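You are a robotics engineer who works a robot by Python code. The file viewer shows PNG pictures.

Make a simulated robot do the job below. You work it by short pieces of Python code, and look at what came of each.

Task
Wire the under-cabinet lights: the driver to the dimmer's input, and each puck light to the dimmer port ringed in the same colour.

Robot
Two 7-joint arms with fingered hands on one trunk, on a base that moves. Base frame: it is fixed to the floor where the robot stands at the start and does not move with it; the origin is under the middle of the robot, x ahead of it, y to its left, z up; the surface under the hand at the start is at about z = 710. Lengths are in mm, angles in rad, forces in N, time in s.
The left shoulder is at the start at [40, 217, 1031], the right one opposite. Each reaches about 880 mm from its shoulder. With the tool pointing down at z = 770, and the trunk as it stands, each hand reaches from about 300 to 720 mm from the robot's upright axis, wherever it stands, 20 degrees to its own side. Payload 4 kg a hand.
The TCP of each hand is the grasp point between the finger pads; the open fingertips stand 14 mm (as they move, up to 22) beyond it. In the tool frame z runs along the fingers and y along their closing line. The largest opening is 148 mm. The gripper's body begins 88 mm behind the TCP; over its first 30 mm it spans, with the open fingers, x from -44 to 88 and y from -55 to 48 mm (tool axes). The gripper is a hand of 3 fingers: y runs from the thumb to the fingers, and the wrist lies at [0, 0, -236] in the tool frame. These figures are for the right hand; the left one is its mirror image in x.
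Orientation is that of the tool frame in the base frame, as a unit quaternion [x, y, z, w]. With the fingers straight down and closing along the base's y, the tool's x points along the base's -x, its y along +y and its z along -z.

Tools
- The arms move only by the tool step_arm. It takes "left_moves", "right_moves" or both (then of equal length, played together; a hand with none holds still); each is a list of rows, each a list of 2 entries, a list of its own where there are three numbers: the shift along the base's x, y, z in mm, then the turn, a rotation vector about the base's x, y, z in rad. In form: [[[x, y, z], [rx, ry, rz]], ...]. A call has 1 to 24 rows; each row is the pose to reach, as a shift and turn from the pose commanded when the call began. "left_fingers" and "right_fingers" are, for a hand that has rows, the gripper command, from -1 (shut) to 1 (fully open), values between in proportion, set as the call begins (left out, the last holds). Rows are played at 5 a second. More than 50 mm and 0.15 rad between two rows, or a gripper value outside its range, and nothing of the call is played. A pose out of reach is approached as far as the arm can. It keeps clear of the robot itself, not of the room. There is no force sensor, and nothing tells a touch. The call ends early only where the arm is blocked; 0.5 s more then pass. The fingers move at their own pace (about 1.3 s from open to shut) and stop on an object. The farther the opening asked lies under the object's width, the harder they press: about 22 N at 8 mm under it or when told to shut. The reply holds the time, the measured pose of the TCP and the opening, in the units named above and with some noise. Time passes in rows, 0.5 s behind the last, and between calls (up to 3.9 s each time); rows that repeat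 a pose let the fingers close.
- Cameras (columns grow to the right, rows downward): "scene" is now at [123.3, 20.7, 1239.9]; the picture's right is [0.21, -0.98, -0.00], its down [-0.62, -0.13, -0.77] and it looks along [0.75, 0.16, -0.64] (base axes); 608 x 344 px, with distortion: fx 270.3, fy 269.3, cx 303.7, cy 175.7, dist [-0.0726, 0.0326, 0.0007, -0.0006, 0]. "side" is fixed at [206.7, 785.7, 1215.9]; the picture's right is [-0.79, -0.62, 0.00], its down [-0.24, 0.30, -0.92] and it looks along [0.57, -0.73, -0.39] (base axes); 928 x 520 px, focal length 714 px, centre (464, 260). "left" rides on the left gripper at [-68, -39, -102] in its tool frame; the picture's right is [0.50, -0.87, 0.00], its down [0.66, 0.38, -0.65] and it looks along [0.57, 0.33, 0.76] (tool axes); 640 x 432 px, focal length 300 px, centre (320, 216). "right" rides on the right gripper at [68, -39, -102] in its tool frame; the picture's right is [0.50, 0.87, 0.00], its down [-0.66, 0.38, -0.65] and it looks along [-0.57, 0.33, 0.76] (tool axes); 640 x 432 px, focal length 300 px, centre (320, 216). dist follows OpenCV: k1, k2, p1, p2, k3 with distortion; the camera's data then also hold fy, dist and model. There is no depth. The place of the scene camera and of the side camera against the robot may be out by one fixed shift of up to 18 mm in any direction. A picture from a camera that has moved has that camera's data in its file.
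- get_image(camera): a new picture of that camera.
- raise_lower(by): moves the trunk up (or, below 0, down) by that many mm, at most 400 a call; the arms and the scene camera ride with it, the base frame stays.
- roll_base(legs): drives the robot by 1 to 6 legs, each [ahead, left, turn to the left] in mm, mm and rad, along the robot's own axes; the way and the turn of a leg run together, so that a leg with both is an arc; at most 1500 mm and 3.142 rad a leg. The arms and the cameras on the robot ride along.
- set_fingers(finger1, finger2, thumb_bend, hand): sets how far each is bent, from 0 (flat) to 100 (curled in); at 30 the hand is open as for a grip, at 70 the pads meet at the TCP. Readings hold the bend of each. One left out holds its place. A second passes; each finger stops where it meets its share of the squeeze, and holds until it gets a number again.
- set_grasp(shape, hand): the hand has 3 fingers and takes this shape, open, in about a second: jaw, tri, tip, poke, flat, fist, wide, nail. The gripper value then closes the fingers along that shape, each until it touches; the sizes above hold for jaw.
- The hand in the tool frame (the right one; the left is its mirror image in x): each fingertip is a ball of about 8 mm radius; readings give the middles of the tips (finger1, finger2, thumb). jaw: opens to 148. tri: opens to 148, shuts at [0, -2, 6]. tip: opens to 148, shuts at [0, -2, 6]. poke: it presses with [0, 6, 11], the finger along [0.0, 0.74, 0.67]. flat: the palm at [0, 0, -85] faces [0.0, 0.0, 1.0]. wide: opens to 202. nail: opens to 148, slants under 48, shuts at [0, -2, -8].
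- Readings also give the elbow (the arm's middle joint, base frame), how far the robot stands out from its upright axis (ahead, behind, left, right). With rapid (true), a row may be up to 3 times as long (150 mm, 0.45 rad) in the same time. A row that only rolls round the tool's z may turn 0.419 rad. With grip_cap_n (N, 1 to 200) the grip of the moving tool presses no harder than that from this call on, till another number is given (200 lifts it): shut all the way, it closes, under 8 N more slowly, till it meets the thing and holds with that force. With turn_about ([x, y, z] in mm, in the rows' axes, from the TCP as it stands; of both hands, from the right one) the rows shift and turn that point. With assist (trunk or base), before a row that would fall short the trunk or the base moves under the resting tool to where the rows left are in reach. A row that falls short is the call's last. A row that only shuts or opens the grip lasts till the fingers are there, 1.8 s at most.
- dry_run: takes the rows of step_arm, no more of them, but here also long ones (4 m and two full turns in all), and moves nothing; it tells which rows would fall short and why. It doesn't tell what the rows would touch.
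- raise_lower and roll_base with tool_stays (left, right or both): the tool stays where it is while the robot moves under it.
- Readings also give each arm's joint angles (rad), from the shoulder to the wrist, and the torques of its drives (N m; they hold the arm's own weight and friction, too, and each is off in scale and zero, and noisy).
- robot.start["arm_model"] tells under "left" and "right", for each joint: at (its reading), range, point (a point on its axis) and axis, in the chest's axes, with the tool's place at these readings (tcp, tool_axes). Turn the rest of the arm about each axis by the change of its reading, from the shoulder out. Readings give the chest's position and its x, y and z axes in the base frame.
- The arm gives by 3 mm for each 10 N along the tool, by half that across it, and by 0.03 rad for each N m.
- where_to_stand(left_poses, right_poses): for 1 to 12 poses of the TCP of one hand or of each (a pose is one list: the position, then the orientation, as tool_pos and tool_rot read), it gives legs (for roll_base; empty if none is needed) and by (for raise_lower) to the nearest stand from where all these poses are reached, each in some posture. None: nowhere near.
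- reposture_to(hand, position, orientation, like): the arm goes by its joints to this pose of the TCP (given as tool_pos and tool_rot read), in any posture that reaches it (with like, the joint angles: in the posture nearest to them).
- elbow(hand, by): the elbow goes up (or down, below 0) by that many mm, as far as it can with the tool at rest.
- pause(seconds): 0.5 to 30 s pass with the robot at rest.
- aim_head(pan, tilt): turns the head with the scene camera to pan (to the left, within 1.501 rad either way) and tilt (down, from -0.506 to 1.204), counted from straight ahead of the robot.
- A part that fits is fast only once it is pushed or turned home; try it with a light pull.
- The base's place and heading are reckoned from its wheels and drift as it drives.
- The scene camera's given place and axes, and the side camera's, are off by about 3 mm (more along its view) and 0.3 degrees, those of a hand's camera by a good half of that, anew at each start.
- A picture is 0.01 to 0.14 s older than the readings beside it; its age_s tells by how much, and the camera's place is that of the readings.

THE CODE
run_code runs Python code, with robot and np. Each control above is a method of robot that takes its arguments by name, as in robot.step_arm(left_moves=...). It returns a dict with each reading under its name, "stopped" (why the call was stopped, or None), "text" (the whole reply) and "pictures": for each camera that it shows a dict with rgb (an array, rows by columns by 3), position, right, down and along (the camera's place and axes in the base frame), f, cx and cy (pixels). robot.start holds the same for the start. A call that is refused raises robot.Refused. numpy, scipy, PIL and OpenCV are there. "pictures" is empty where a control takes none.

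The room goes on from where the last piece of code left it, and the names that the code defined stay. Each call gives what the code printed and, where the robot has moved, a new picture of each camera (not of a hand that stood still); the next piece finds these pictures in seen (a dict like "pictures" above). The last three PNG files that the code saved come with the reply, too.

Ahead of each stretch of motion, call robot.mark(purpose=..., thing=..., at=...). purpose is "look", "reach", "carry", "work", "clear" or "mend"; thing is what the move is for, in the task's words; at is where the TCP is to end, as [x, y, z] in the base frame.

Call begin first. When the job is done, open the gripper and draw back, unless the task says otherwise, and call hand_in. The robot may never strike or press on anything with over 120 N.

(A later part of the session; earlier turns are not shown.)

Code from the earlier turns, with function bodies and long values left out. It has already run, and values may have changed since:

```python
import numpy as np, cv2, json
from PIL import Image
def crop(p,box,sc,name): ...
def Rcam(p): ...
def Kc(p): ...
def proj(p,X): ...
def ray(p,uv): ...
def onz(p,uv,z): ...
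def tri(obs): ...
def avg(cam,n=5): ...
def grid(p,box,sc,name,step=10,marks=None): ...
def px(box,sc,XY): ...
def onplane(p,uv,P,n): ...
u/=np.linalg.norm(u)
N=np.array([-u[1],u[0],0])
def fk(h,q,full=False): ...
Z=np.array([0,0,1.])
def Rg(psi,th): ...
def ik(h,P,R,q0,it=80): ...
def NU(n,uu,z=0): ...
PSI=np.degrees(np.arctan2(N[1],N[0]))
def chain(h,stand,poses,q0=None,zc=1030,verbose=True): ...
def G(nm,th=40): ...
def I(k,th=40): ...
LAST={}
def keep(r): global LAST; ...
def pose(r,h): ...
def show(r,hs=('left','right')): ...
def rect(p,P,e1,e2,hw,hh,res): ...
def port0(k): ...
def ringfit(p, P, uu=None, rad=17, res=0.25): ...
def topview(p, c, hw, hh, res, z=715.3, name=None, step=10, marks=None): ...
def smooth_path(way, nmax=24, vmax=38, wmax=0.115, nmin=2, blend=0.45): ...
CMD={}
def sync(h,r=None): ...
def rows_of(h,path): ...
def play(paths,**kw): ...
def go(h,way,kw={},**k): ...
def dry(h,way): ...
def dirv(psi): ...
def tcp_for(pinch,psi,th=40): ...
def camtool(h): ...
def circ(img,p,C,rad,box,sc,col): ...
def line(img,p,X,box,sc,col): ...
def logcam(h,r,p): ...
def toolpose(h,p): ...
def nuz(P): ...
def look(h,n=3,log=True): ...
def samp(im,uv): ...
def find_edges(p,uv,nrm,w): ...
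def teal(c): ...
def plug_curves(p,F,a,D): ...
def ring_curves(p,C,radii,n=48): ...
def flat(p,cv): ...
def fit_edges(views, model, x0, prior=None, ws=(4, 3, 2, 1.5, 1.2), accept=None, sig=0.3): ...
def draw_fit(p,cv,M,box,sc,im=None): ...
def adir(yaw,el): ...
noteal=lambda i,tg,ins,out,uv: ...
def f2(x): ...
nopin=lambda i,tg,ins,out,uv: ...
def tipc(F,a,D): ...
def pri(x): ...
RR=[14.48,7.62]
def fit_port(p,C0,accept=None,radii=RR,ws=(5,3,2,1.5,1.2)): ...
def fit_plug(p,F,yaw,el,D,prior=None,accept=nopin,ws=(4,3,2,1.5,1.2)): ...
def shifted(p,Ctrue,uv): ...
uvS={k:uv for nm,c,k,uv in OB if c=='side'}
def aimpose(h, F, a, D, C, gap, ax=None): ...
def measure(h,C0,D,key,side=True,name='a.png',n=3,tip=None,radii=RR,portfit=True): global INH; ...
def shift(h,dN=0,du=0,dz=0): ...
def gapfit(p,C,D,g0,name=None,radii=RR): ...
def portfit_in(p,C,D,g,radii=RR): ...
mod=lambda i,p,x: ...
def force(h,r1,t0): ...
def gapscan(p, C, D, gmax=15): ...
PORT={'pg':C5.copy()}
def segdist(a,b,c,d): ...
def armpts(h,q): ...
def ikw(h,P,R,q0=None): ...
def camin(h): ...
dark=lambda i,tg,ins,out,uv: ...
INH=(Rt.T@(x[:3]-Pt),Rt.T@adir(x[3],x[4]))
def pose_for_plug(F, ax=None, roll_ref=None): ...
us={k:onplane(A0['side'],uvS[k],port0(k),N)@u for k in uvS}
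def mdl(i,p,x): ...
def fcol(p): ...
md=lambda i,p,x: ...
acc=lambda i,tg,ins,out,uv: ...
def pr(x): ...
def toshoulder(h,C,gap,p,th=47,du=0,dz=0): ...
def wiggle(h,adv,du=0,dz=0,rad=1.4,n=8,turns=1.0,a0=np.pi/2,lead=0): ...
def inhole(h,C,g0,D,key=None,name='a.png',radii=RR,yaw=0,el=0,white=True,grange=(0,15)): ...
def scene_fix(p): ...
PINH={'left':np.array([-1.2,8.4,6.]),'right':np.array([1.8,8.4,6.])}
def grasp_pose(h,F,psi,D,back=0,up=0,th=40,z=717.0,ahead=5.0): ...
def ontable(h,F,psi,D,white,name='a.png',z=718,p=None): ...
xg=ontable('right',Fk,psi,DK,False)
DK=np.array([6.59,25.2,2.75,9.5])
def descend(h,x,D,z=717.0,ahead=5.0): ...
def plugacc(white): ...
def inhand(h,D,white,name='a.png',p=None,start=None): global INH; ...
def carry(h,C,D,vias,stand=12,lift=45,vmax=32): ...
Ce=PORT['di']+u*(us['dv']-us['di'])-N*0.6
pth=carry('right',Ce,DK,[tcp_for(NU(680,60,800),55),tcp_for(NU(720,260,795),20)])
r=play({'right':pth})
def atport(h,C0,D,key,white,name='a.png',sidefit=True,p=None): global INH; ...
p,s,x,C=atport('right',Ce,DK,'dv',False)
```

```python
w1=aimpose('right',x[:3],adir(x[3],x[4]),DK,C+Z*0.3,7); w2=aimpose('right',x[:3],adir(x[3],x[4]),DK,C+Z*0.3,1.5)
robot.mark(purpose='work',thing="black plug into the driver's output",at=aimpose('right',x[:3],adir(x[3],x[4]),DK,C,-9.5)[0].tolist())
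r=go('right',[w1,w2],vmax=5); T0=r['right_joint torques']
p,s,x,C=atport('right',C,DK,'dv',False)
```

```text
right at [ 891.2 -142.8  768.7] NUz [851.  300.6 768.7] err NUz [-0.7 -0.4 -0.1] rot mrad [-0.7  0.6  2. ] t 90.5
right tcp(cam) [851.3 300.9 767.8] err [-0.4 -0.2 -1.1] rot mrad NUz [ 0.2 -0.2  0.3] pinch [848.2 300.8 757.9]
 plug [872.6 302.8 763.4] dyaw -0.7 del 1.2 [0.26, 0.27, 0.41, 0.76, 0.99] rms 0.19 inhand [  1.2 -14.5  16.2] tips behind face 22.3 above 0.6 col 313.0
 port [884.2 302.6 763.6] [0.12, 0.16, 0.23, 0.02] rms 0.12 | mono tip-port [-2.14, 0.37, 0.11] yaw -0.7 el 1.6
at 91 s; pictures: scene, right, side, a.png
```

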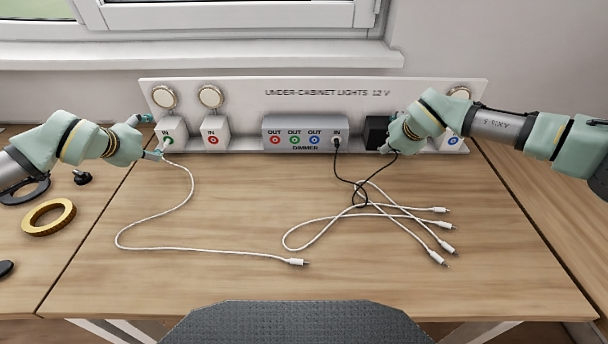

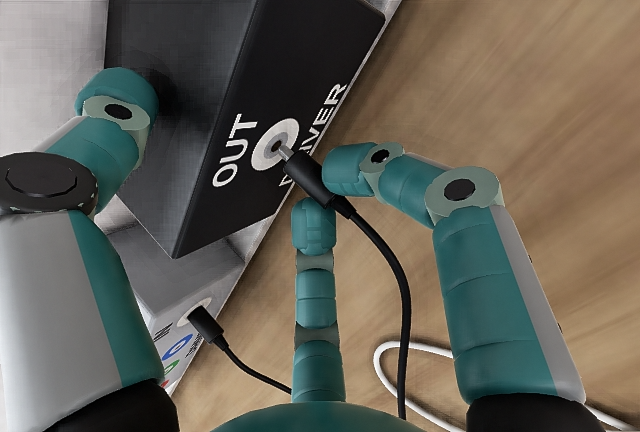

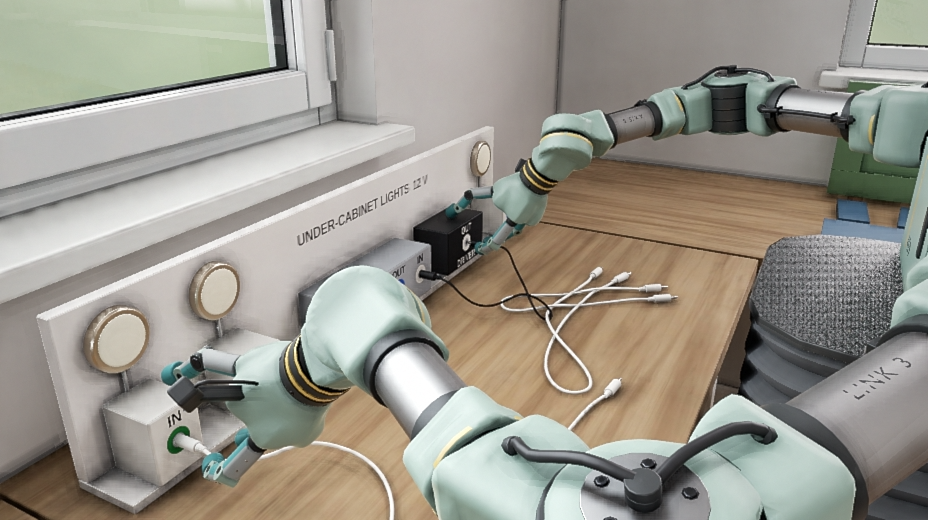

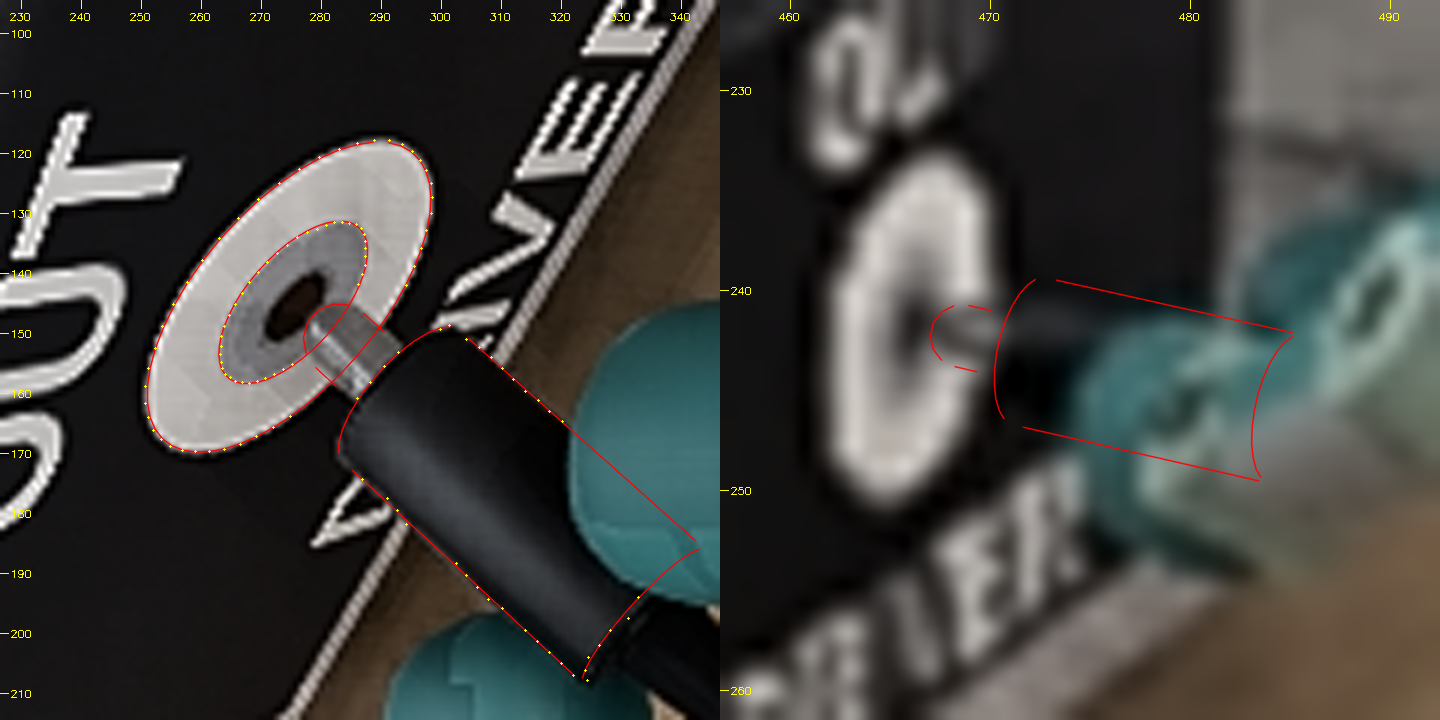

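```python
Pt,Rt=toolpose('right',p); th_=Pt+Rt@np.array(LAST['right_fingertips'][2]); print(LAST['right_fingertips'][2],nuz(th_-C),'theta',np.degrees(np.arccos(-Rt[2,2])))
top=onplane(s,(482.2,211.3),C,N); print('box top',nuz(top-C))
im=grid(s,(430,185,500,255),12,None); circ(im,s,th_,8,(430,185,500,255),12,(255,0,0)); circ(im,s,np.r_[th_[:2],top[2]],1,(430,185,500,255),12,(255,255,0)); Image.fromarray(im).save('a.png')
```

```text
[0.1, -76.1, 5.6] [31.4  0.6 45.2] theta 36.70894638024216
box top [ 0.  62.9 37.7]
at 91 s; pictures: a.png
```

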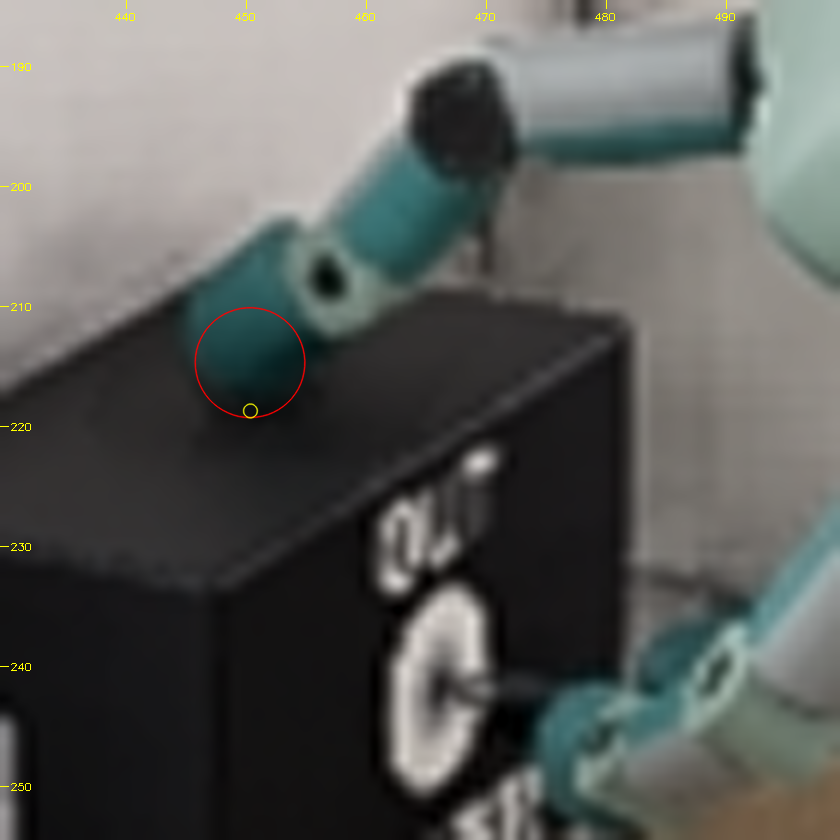

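```python
r=keep(robot.set_fingers(thumb_bend=30,hand='right')); print(r['right_fingertips'])
r=go('right',[shift('right',4.5,-0.3,0.4),shift('right',10.5,0.0,2.0)],vmax=2.5); print(r['right_fingertips'][:2],force('right',r,T0)[0])
p,C,x=inhole('right',C,4,DK,None,white=False,grange=(0,9)); print(fcol(p))
```

```text
[[11.8, 3.0, 3.2], [-12.0, 3.9, 2.5], [-0.3, -81.6, 6.3]]
right at [ 899.3 -141.8  770. ] NUz [859.2 301.1 770. ] err NUz [-3.1  0.1 -0.8] rot mrad [-0.9  3.2  2. ] t 93.1
[[12.3, 5.5, 3.1], [-11.5, 4.7, 2.9]] [4.9 0.8 0.6]
right tcp(cam) [858.9 301.  770. ] err [-3.3 -0.1 -0.9] rot mrad NUz [ 0.9 -4.2  1.5] pinch [855.7 300.9 760.2]
 port [884.  303.4 764. ] [0.1, 0.15, 0.22] rms 0.19
 scan gap 5.8 score 37
 face-port [-5.76, -0.46, -0.04] yaw -1.4 el 1.9 [0.23, 0.18, 0.28, 1.08, 1.42] rms 0.18 | rim-port [-30.9  -1.1  -0.9] | tips rel rim [ 3.6 -1.   1.4] | tcp-port [-25.1  -2.4   5.9]
317.0
at 93 s; pictures: scene, right, side, a.png
```

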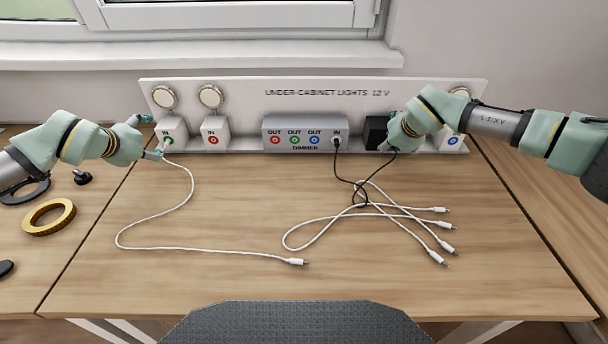

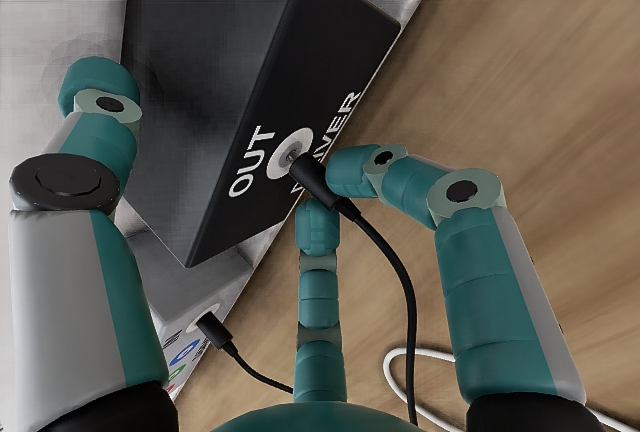

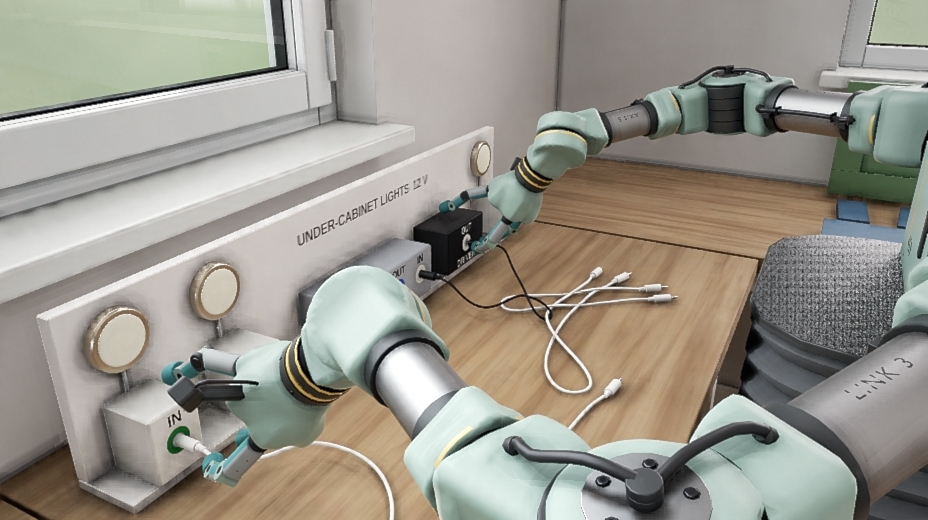

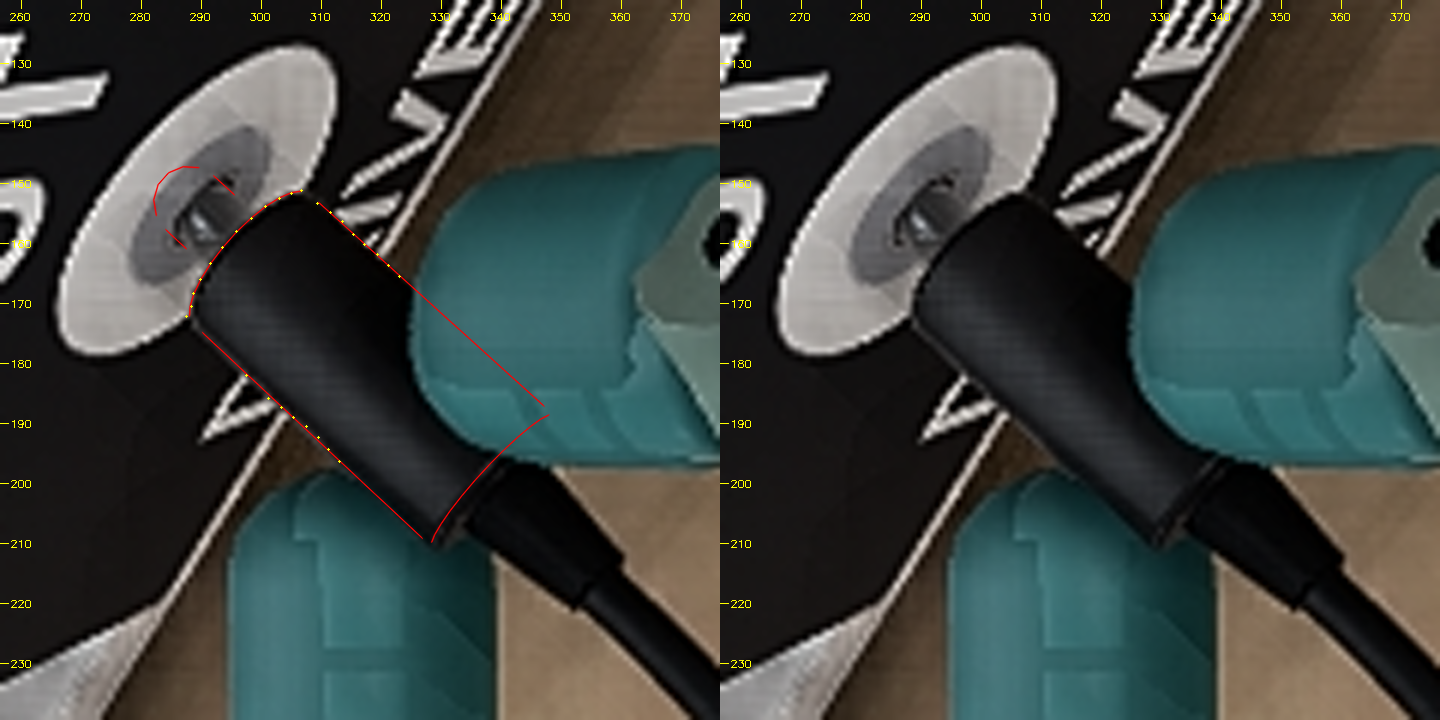

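```python
r=go('right',[shift('right',7,0.8,1.5)],vmax=2.0); print(r['right_fingertips'][:2],force('right',r,T0)[0])
p,C,x=inhole('right',C,2,DK,None,white=False,grange=(0,9)); print(fcol(p))
```

```text
right at [ 906.8 -140.9  772.2] NUz [866.7 301.6 772.2] err NUz [-2.5 -0.3 -0.1] rot mrad [0.5 7.8 1.1] t 94.5
[[10.6, 5.1, 3.5], [-11.9, 7.3, 2.5]] [ 6.2  0.8 -0.2]
right tcp(cam) [865.8 302.6 772.1] err [-3.5  0.7 -0.3] rot mrad NUz [ 1.3 -7.4  0. ] pinch [862.6 302.5 762.3]
 port [883.1 303.8 764. ] [0.08, 0.15, 0.23] rms 0.13
 scan gap 4.4 score 40
 face-port [-4.25, 0.17, -0.4] yaw 2.2 el 4.6 [0.2, 0.2, 0.27, 1.12, 1.49] rms 0.17 | rim-port [-29.3   1.1  -2.4] | tips rel rim [ 8.8 -3.1  4.4] | tcp-port [-17.3  -1.2   8.1]
321.0
at 95 s; pictures: scene, right, side, a.png
```

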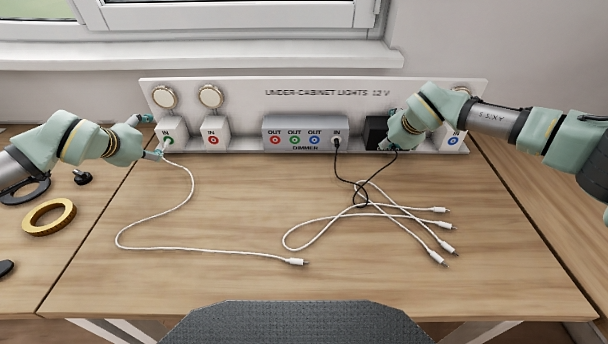

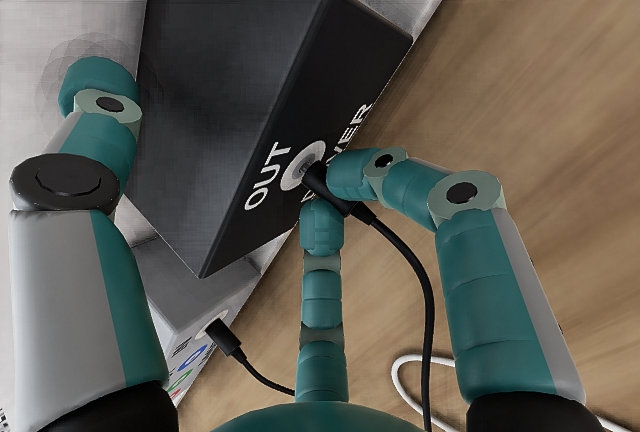

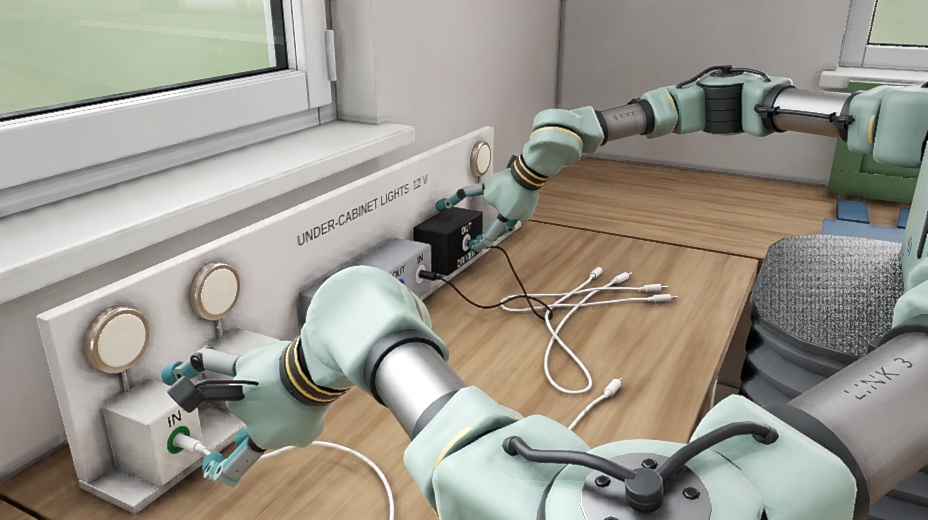

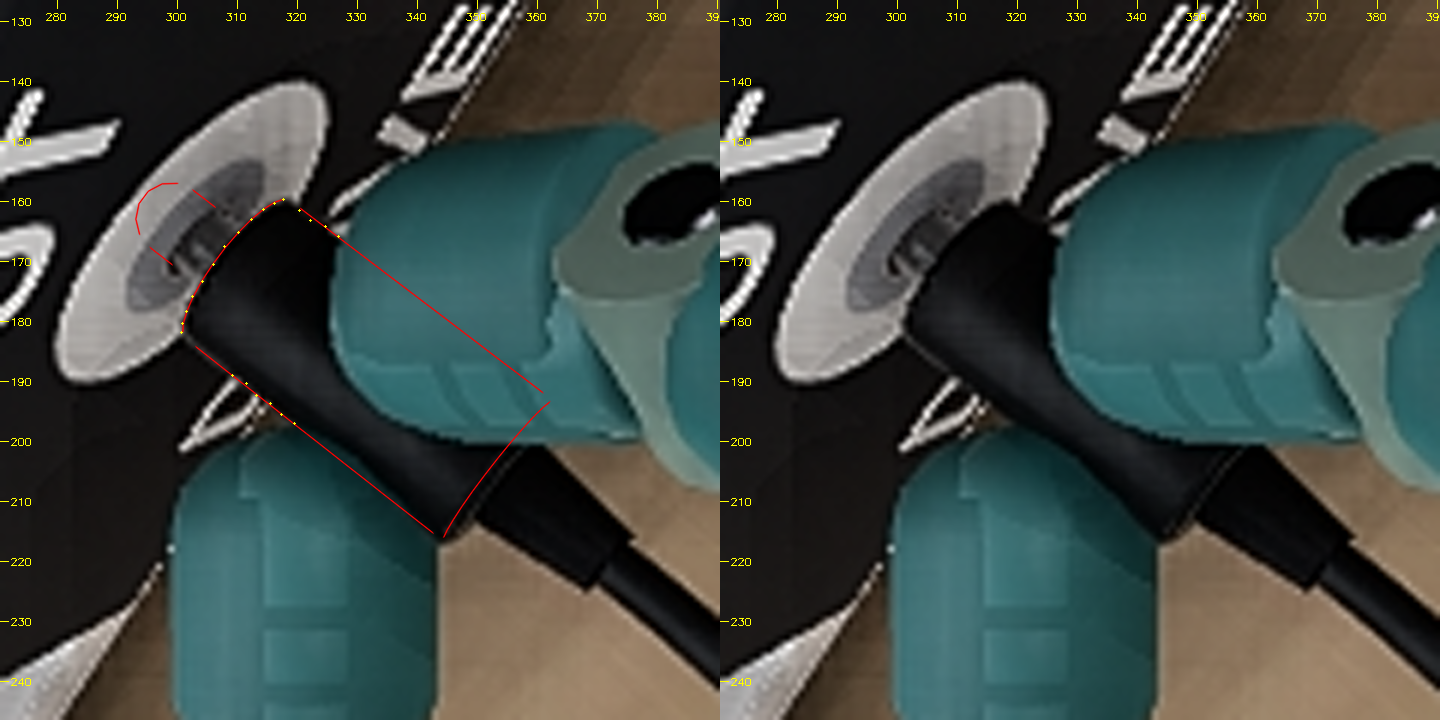

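```python
OFF={'left':(1.5,3.8),'right':(-2.2,3.6)}
def regrip(h,C,gap,D,key,white):
    global T0
    r=keep(robot.set_fingers(finger1=63.5,finger2=63.5,hand=h)); p=avg(h,1); Pt,Rt=toolpose(h,p); err=Pt-CMD[h][0]
    Pn=C+NU(-(gap+D[1]+7.0),OFF[h][0],OFF[h][1])
    r=go(h,[(Pn-err,Rg(PSI,47))],vmax=10,wmax=0.06); T0=r[h+'_joint torques']
    return inhole(h,C,gap,D,key,white=white,yaw=0,el=4,grange=(max(gap-3,0),gap+3),name='b.png')
robot.mark(purpose='work',thing="black plug into the driver's output",at=(C+NU(-31,-2,8)).tolist())
p,C,x=regrip('right',C,4.3,DK,'dv',False)
```

```text
right at [ 886.7 -144.4  767.2] NUz [846.3 301.4 767.2] err NUz [-0.  -0.1 -0.7] rot mrad [ 0.6 -3.4  3.1] t 97.4
right tcp(cam) [846.4 302.2 767.8] err [ 0.1  0.7 -0.2] rot mrad NUz [-1.   3.2  1.8] pinch [845.1 302.2 757.5]
 port [884.4 303.8 764.9] [0.14, 0.14, 0.17] rms 0.21
 scan gap 4.9 score 26
 face-port [-4.34, 0.14, -0.38] yaw 1.4 el 4.6 [0.11, 0.12, 0.16, 0.45, 0.73] rms 0.19 | rim-port [-29.5   0.8  -2.4] | tips rel rim [-12.   -2.5  -6.3] | tcp-port [-38.   -1.6   2.9]
at 97 s; pictures: scene, right, side, b.png
```

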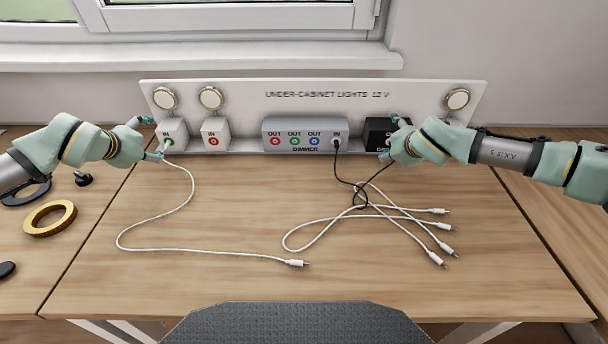

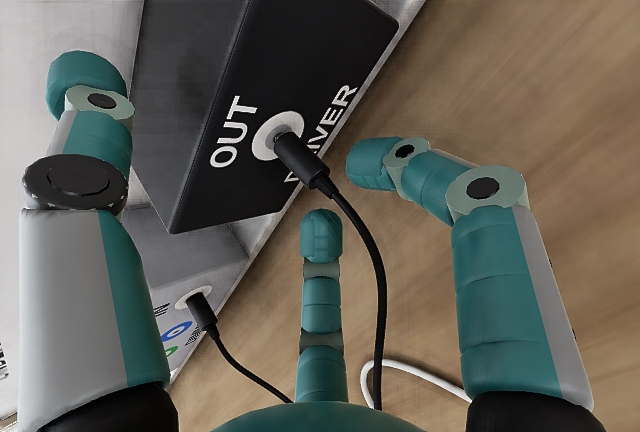

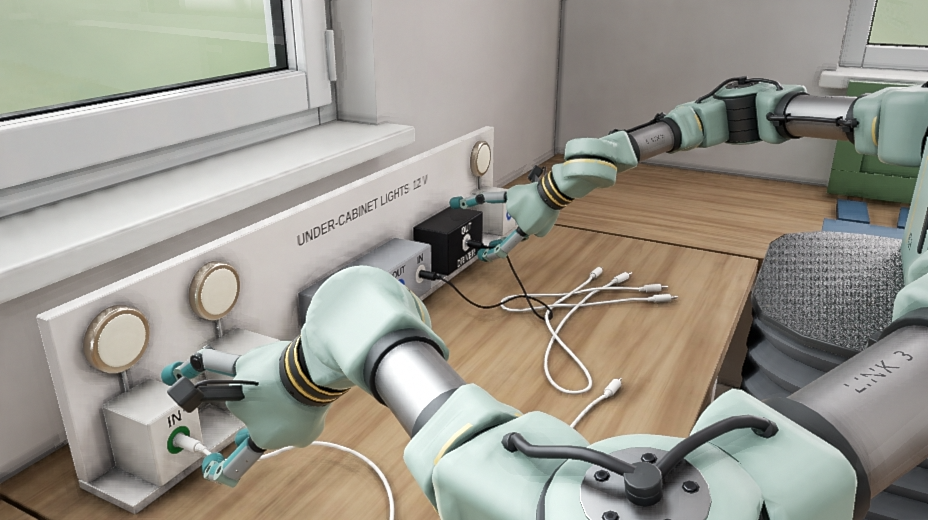

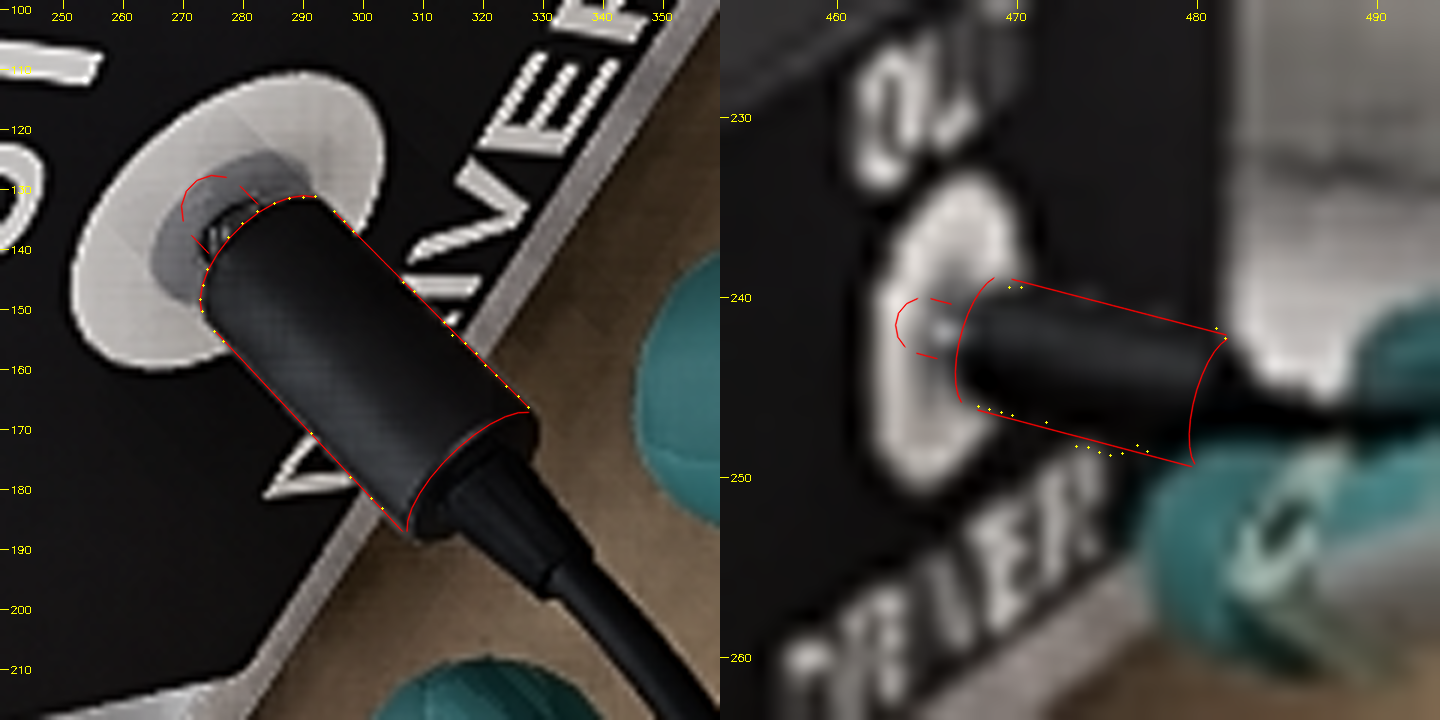

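```python
def pushhome(h,C,p,D,key,white,zt,ut,nt=-26.0,zr=6.5):
    Pt,Rt=toolpose(h,p); d=nuz(C+NU(nt,ut,zt)-Pt); print(' push by',d)
    r=keep(robot.set_fingers(finger1=76,finger2=76,hand=h)); print(' closed',r[h+'_fingertips'][:2],force(h,r,T0)[0])
    r=go(h,[shift(h,min(zr,d[0]*0.6),d[1]*0.8,d[2]*0.75),shift(h,*d)],vmax=2.6); print(' tips',r[h+'_fingertips'][:2],'force',force(h,r,T0)[0])
    return inhole(h,C,0.5,D,key,white=white,grange=(0,9))
p,C,x=pushhome('right',C,p,DK,'dv',False,9.6,-2.2)
```

```text
push by [12.  -0.6  6.7]
 closed [[7.6, 2.2, 2.7], [-9.9, 2.3, 3.0]] [2.7 0.5 0.7]
right at [ 893.7 -142.4  773.5] NUz [853.6 300.7 773.5] err NUz [-4.7 -0.2 -1.2] rot mrad [-0.2  5.5  3.2] t 100.5
 tips [[9.1, 5.0, 3.3], [-8.5, 5.3, 3.2]] force [14.1 -0.2  0.1]
right tcp(cam) [853.7 300.9 774.4] err [-4.6 -0.1 -0.3] rot mrad NUz [ 0.1 -5.9  1.3] pinch [852.3 300.9 764.1]
 port [884.2 303.4 765.3] [0.13, 0.15, 0.2] rms 0.20
 scan gap 0.0 score 33
 face-port [-0.96, -0.12, 0.57] yaw 3.0 el -8.6 [0.13, 0.12, 0.16, 0.86, 1.18] rms 0.19 | rim-port [-25.8   1.2   4.4] | tips rel rim [-5.8 -3.4 -1.3] | tcp-port [-30.5  -2.5   9.1]
at 101 s; pictures: scene, right, side, a.png
```

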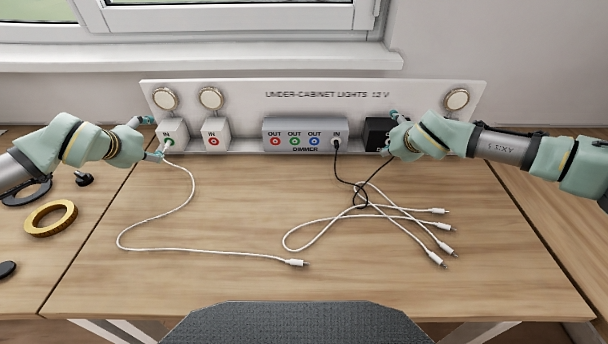

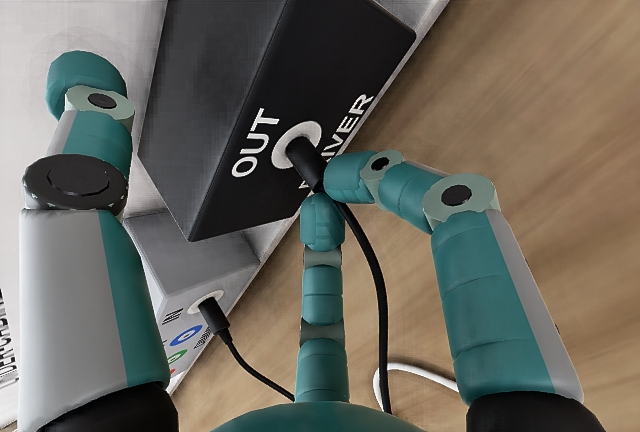

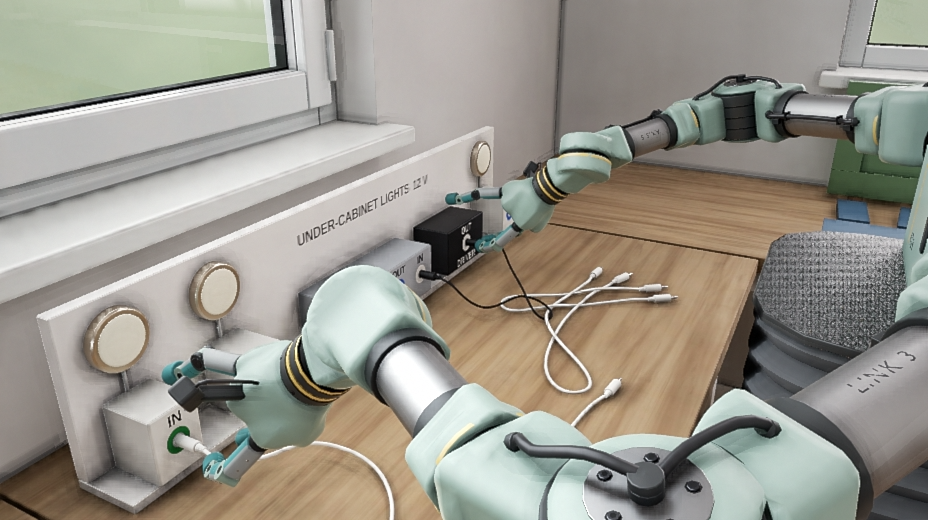

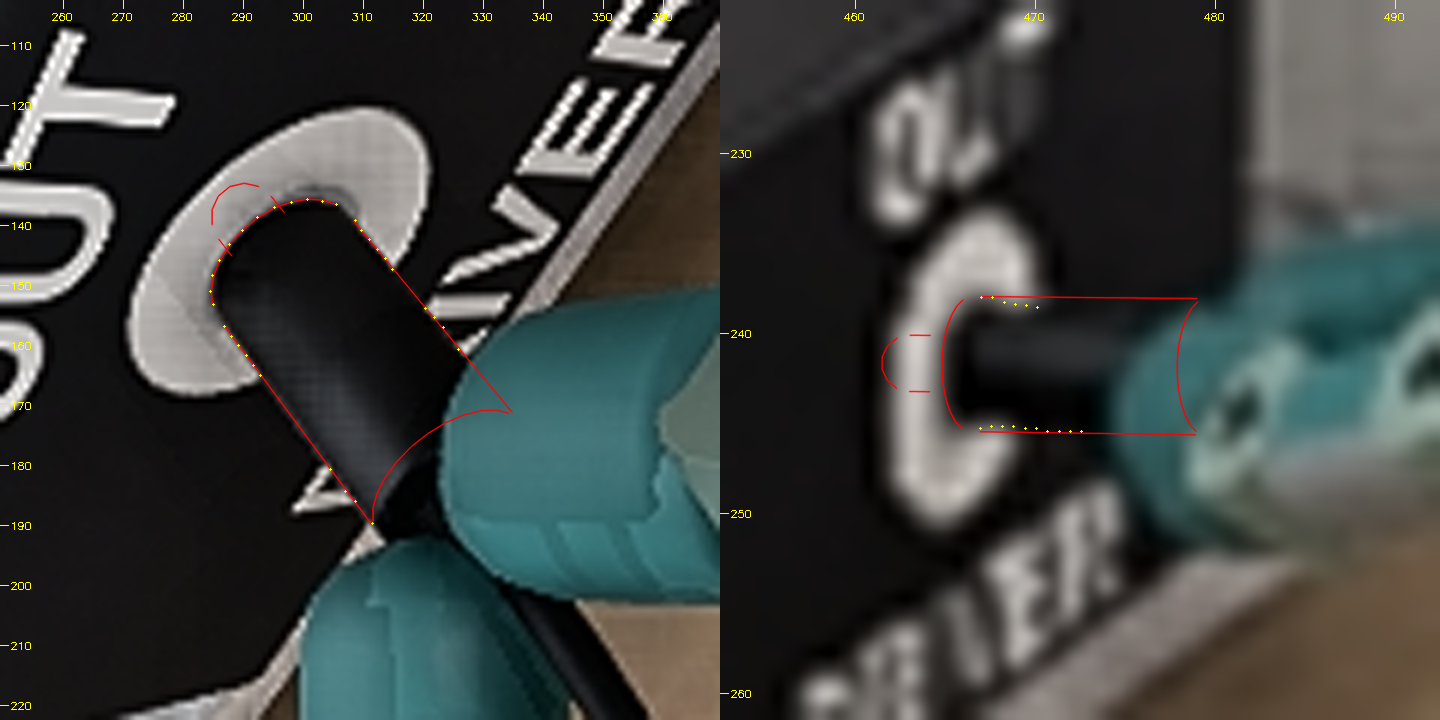

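```python
r=go('right',[shift('right',0.8,-0.9,-3.8)],vmax=1.5); print(r['right_fingertips'][:2],force('right',r,T0)[0])
p,C,x=inhole('right',C,0.3,DK,'dv',white=False,grange=(0,5))
```

```text
right at [ 894.7 -142.6  771.1] NUz [854.5 301.1 771.1] err NUz [-4.6  1.   0.2] rot mrad [-0.2  5.5  3.2] t 101.6
[[9.1, 5.0, 3.3], [-8.5, 5.3, 3.2]] [14.5 -0.4 -0.8]
right tcp(cam) [853.1 300.8 770.4] err [-6.   0.8 -0.5] rot mrad NUz [ 0.8 -6.3  1.2] pinch [851.7 300.8 760.2]
 port [882.7 303.6 763.9] [0.12, 0.14, 0.19] rms 0.20
 scan gap 0.0 score 37
 face-port [-0.27, -0.17, 0.01] yaw 1.4 el -3.0 [0.11, 0.11, 0.15, 0.77, 1.11] rms 0.14 | rim-port [-25.4   0.4   1.3] | tips rel rim [-5.4 -3.  -0.8] | tcp-port [-29.6  -2.8   6.5]
at 102 s; pictures: scene, side, a.png
```

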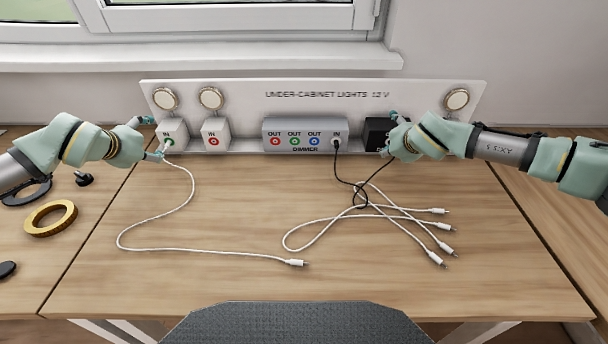

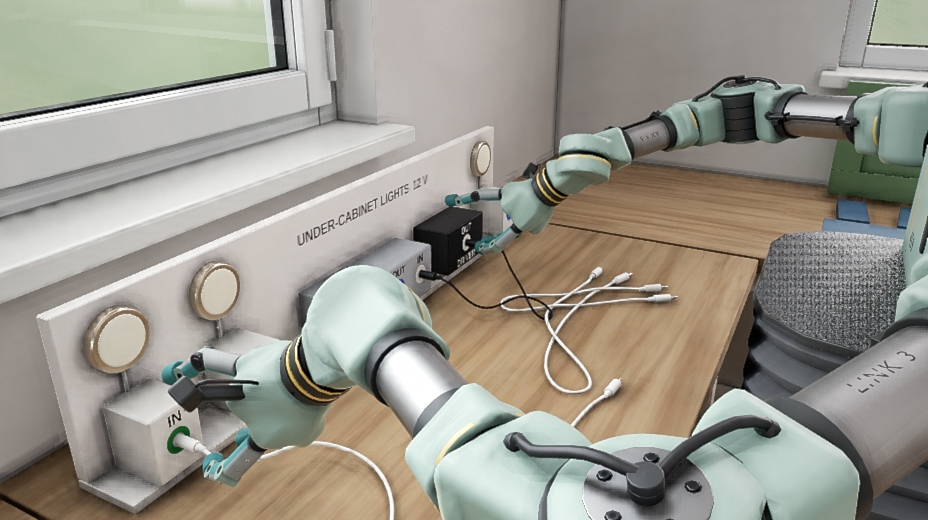

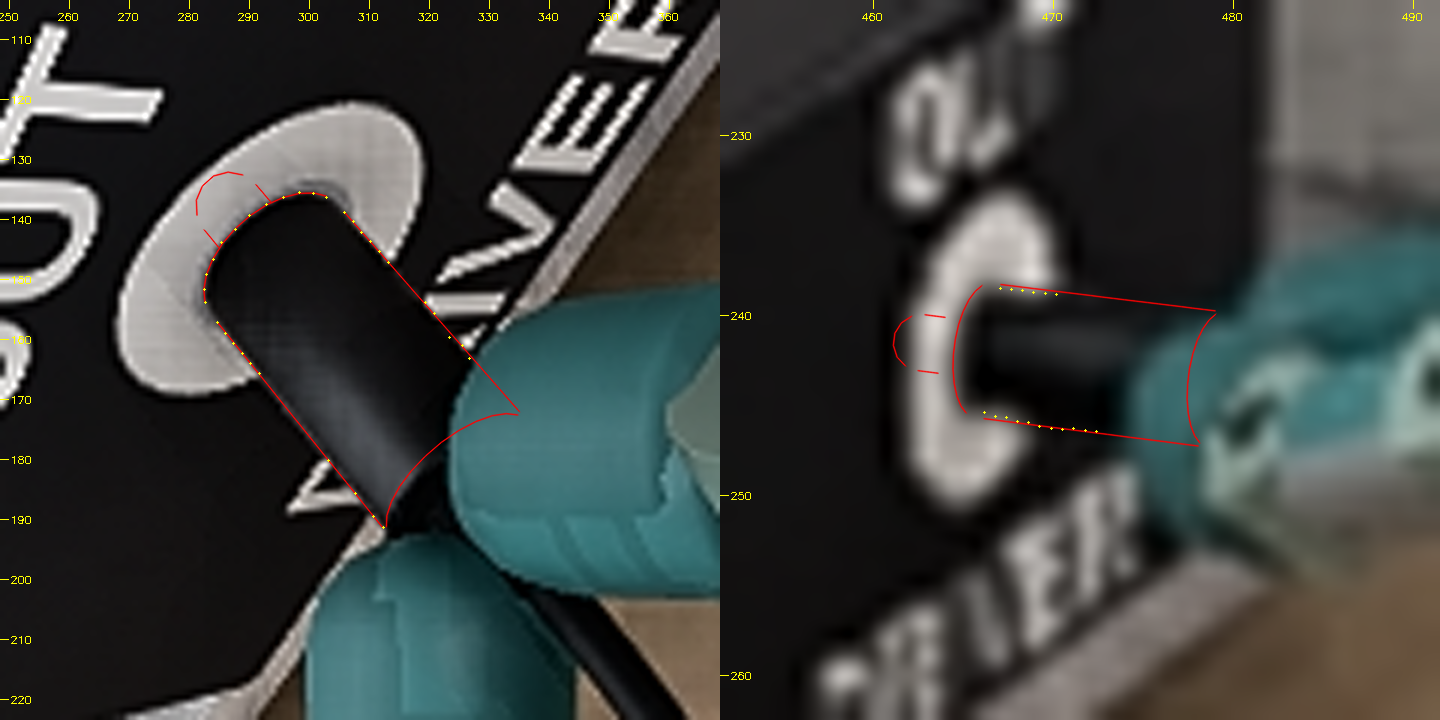

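```python
PORT['dv']=C.copy()
robot.mark(purpose='clear',thing="black plug in the driver's output",at=shift('right',-20,0,30)[0].tolist())
r=keep(robot.set_fingers(finger1=63,finger2=63,hand='right'))
p,C,x=inhole('right',C,0.3,DK,None,white=False,grange=(0,4),name='b.png')
SC=avg('scene',6); SD=avg('side',6)
topview(scene_fix(SC),(660,200),260,190,0.42,z=714,name='a.png',step=20)
grid(SD,(490,255,690,410),6,'c.png',20);
```

```text
right tcp(cam) [859.4 300.3 772.1] err [0.3 0.2 1.2] rot mrad NUz [-1.4  1.6  2.7] pinch [858.1 300.3 761.9]
 port [883.8 303.5 765.2] [0.12, 0.14, 0.19] rms 0.19
 scan gap 0.2 score 40
 face-port [-0.05, -0.16, -0.03] yaw 0.3 el -0.7 [0.19, 0.17, 0.23, 0.88, 1.49] rms 0.16 | rim-port [-25.2  -0.    0.3] | tips rel rim [-2.2 -3.3 -4.9] | tcp-port [-24.4  -3.2   7. ]
at 103 s; pictures: scene, right, side, b.png, a.png, c.png
```

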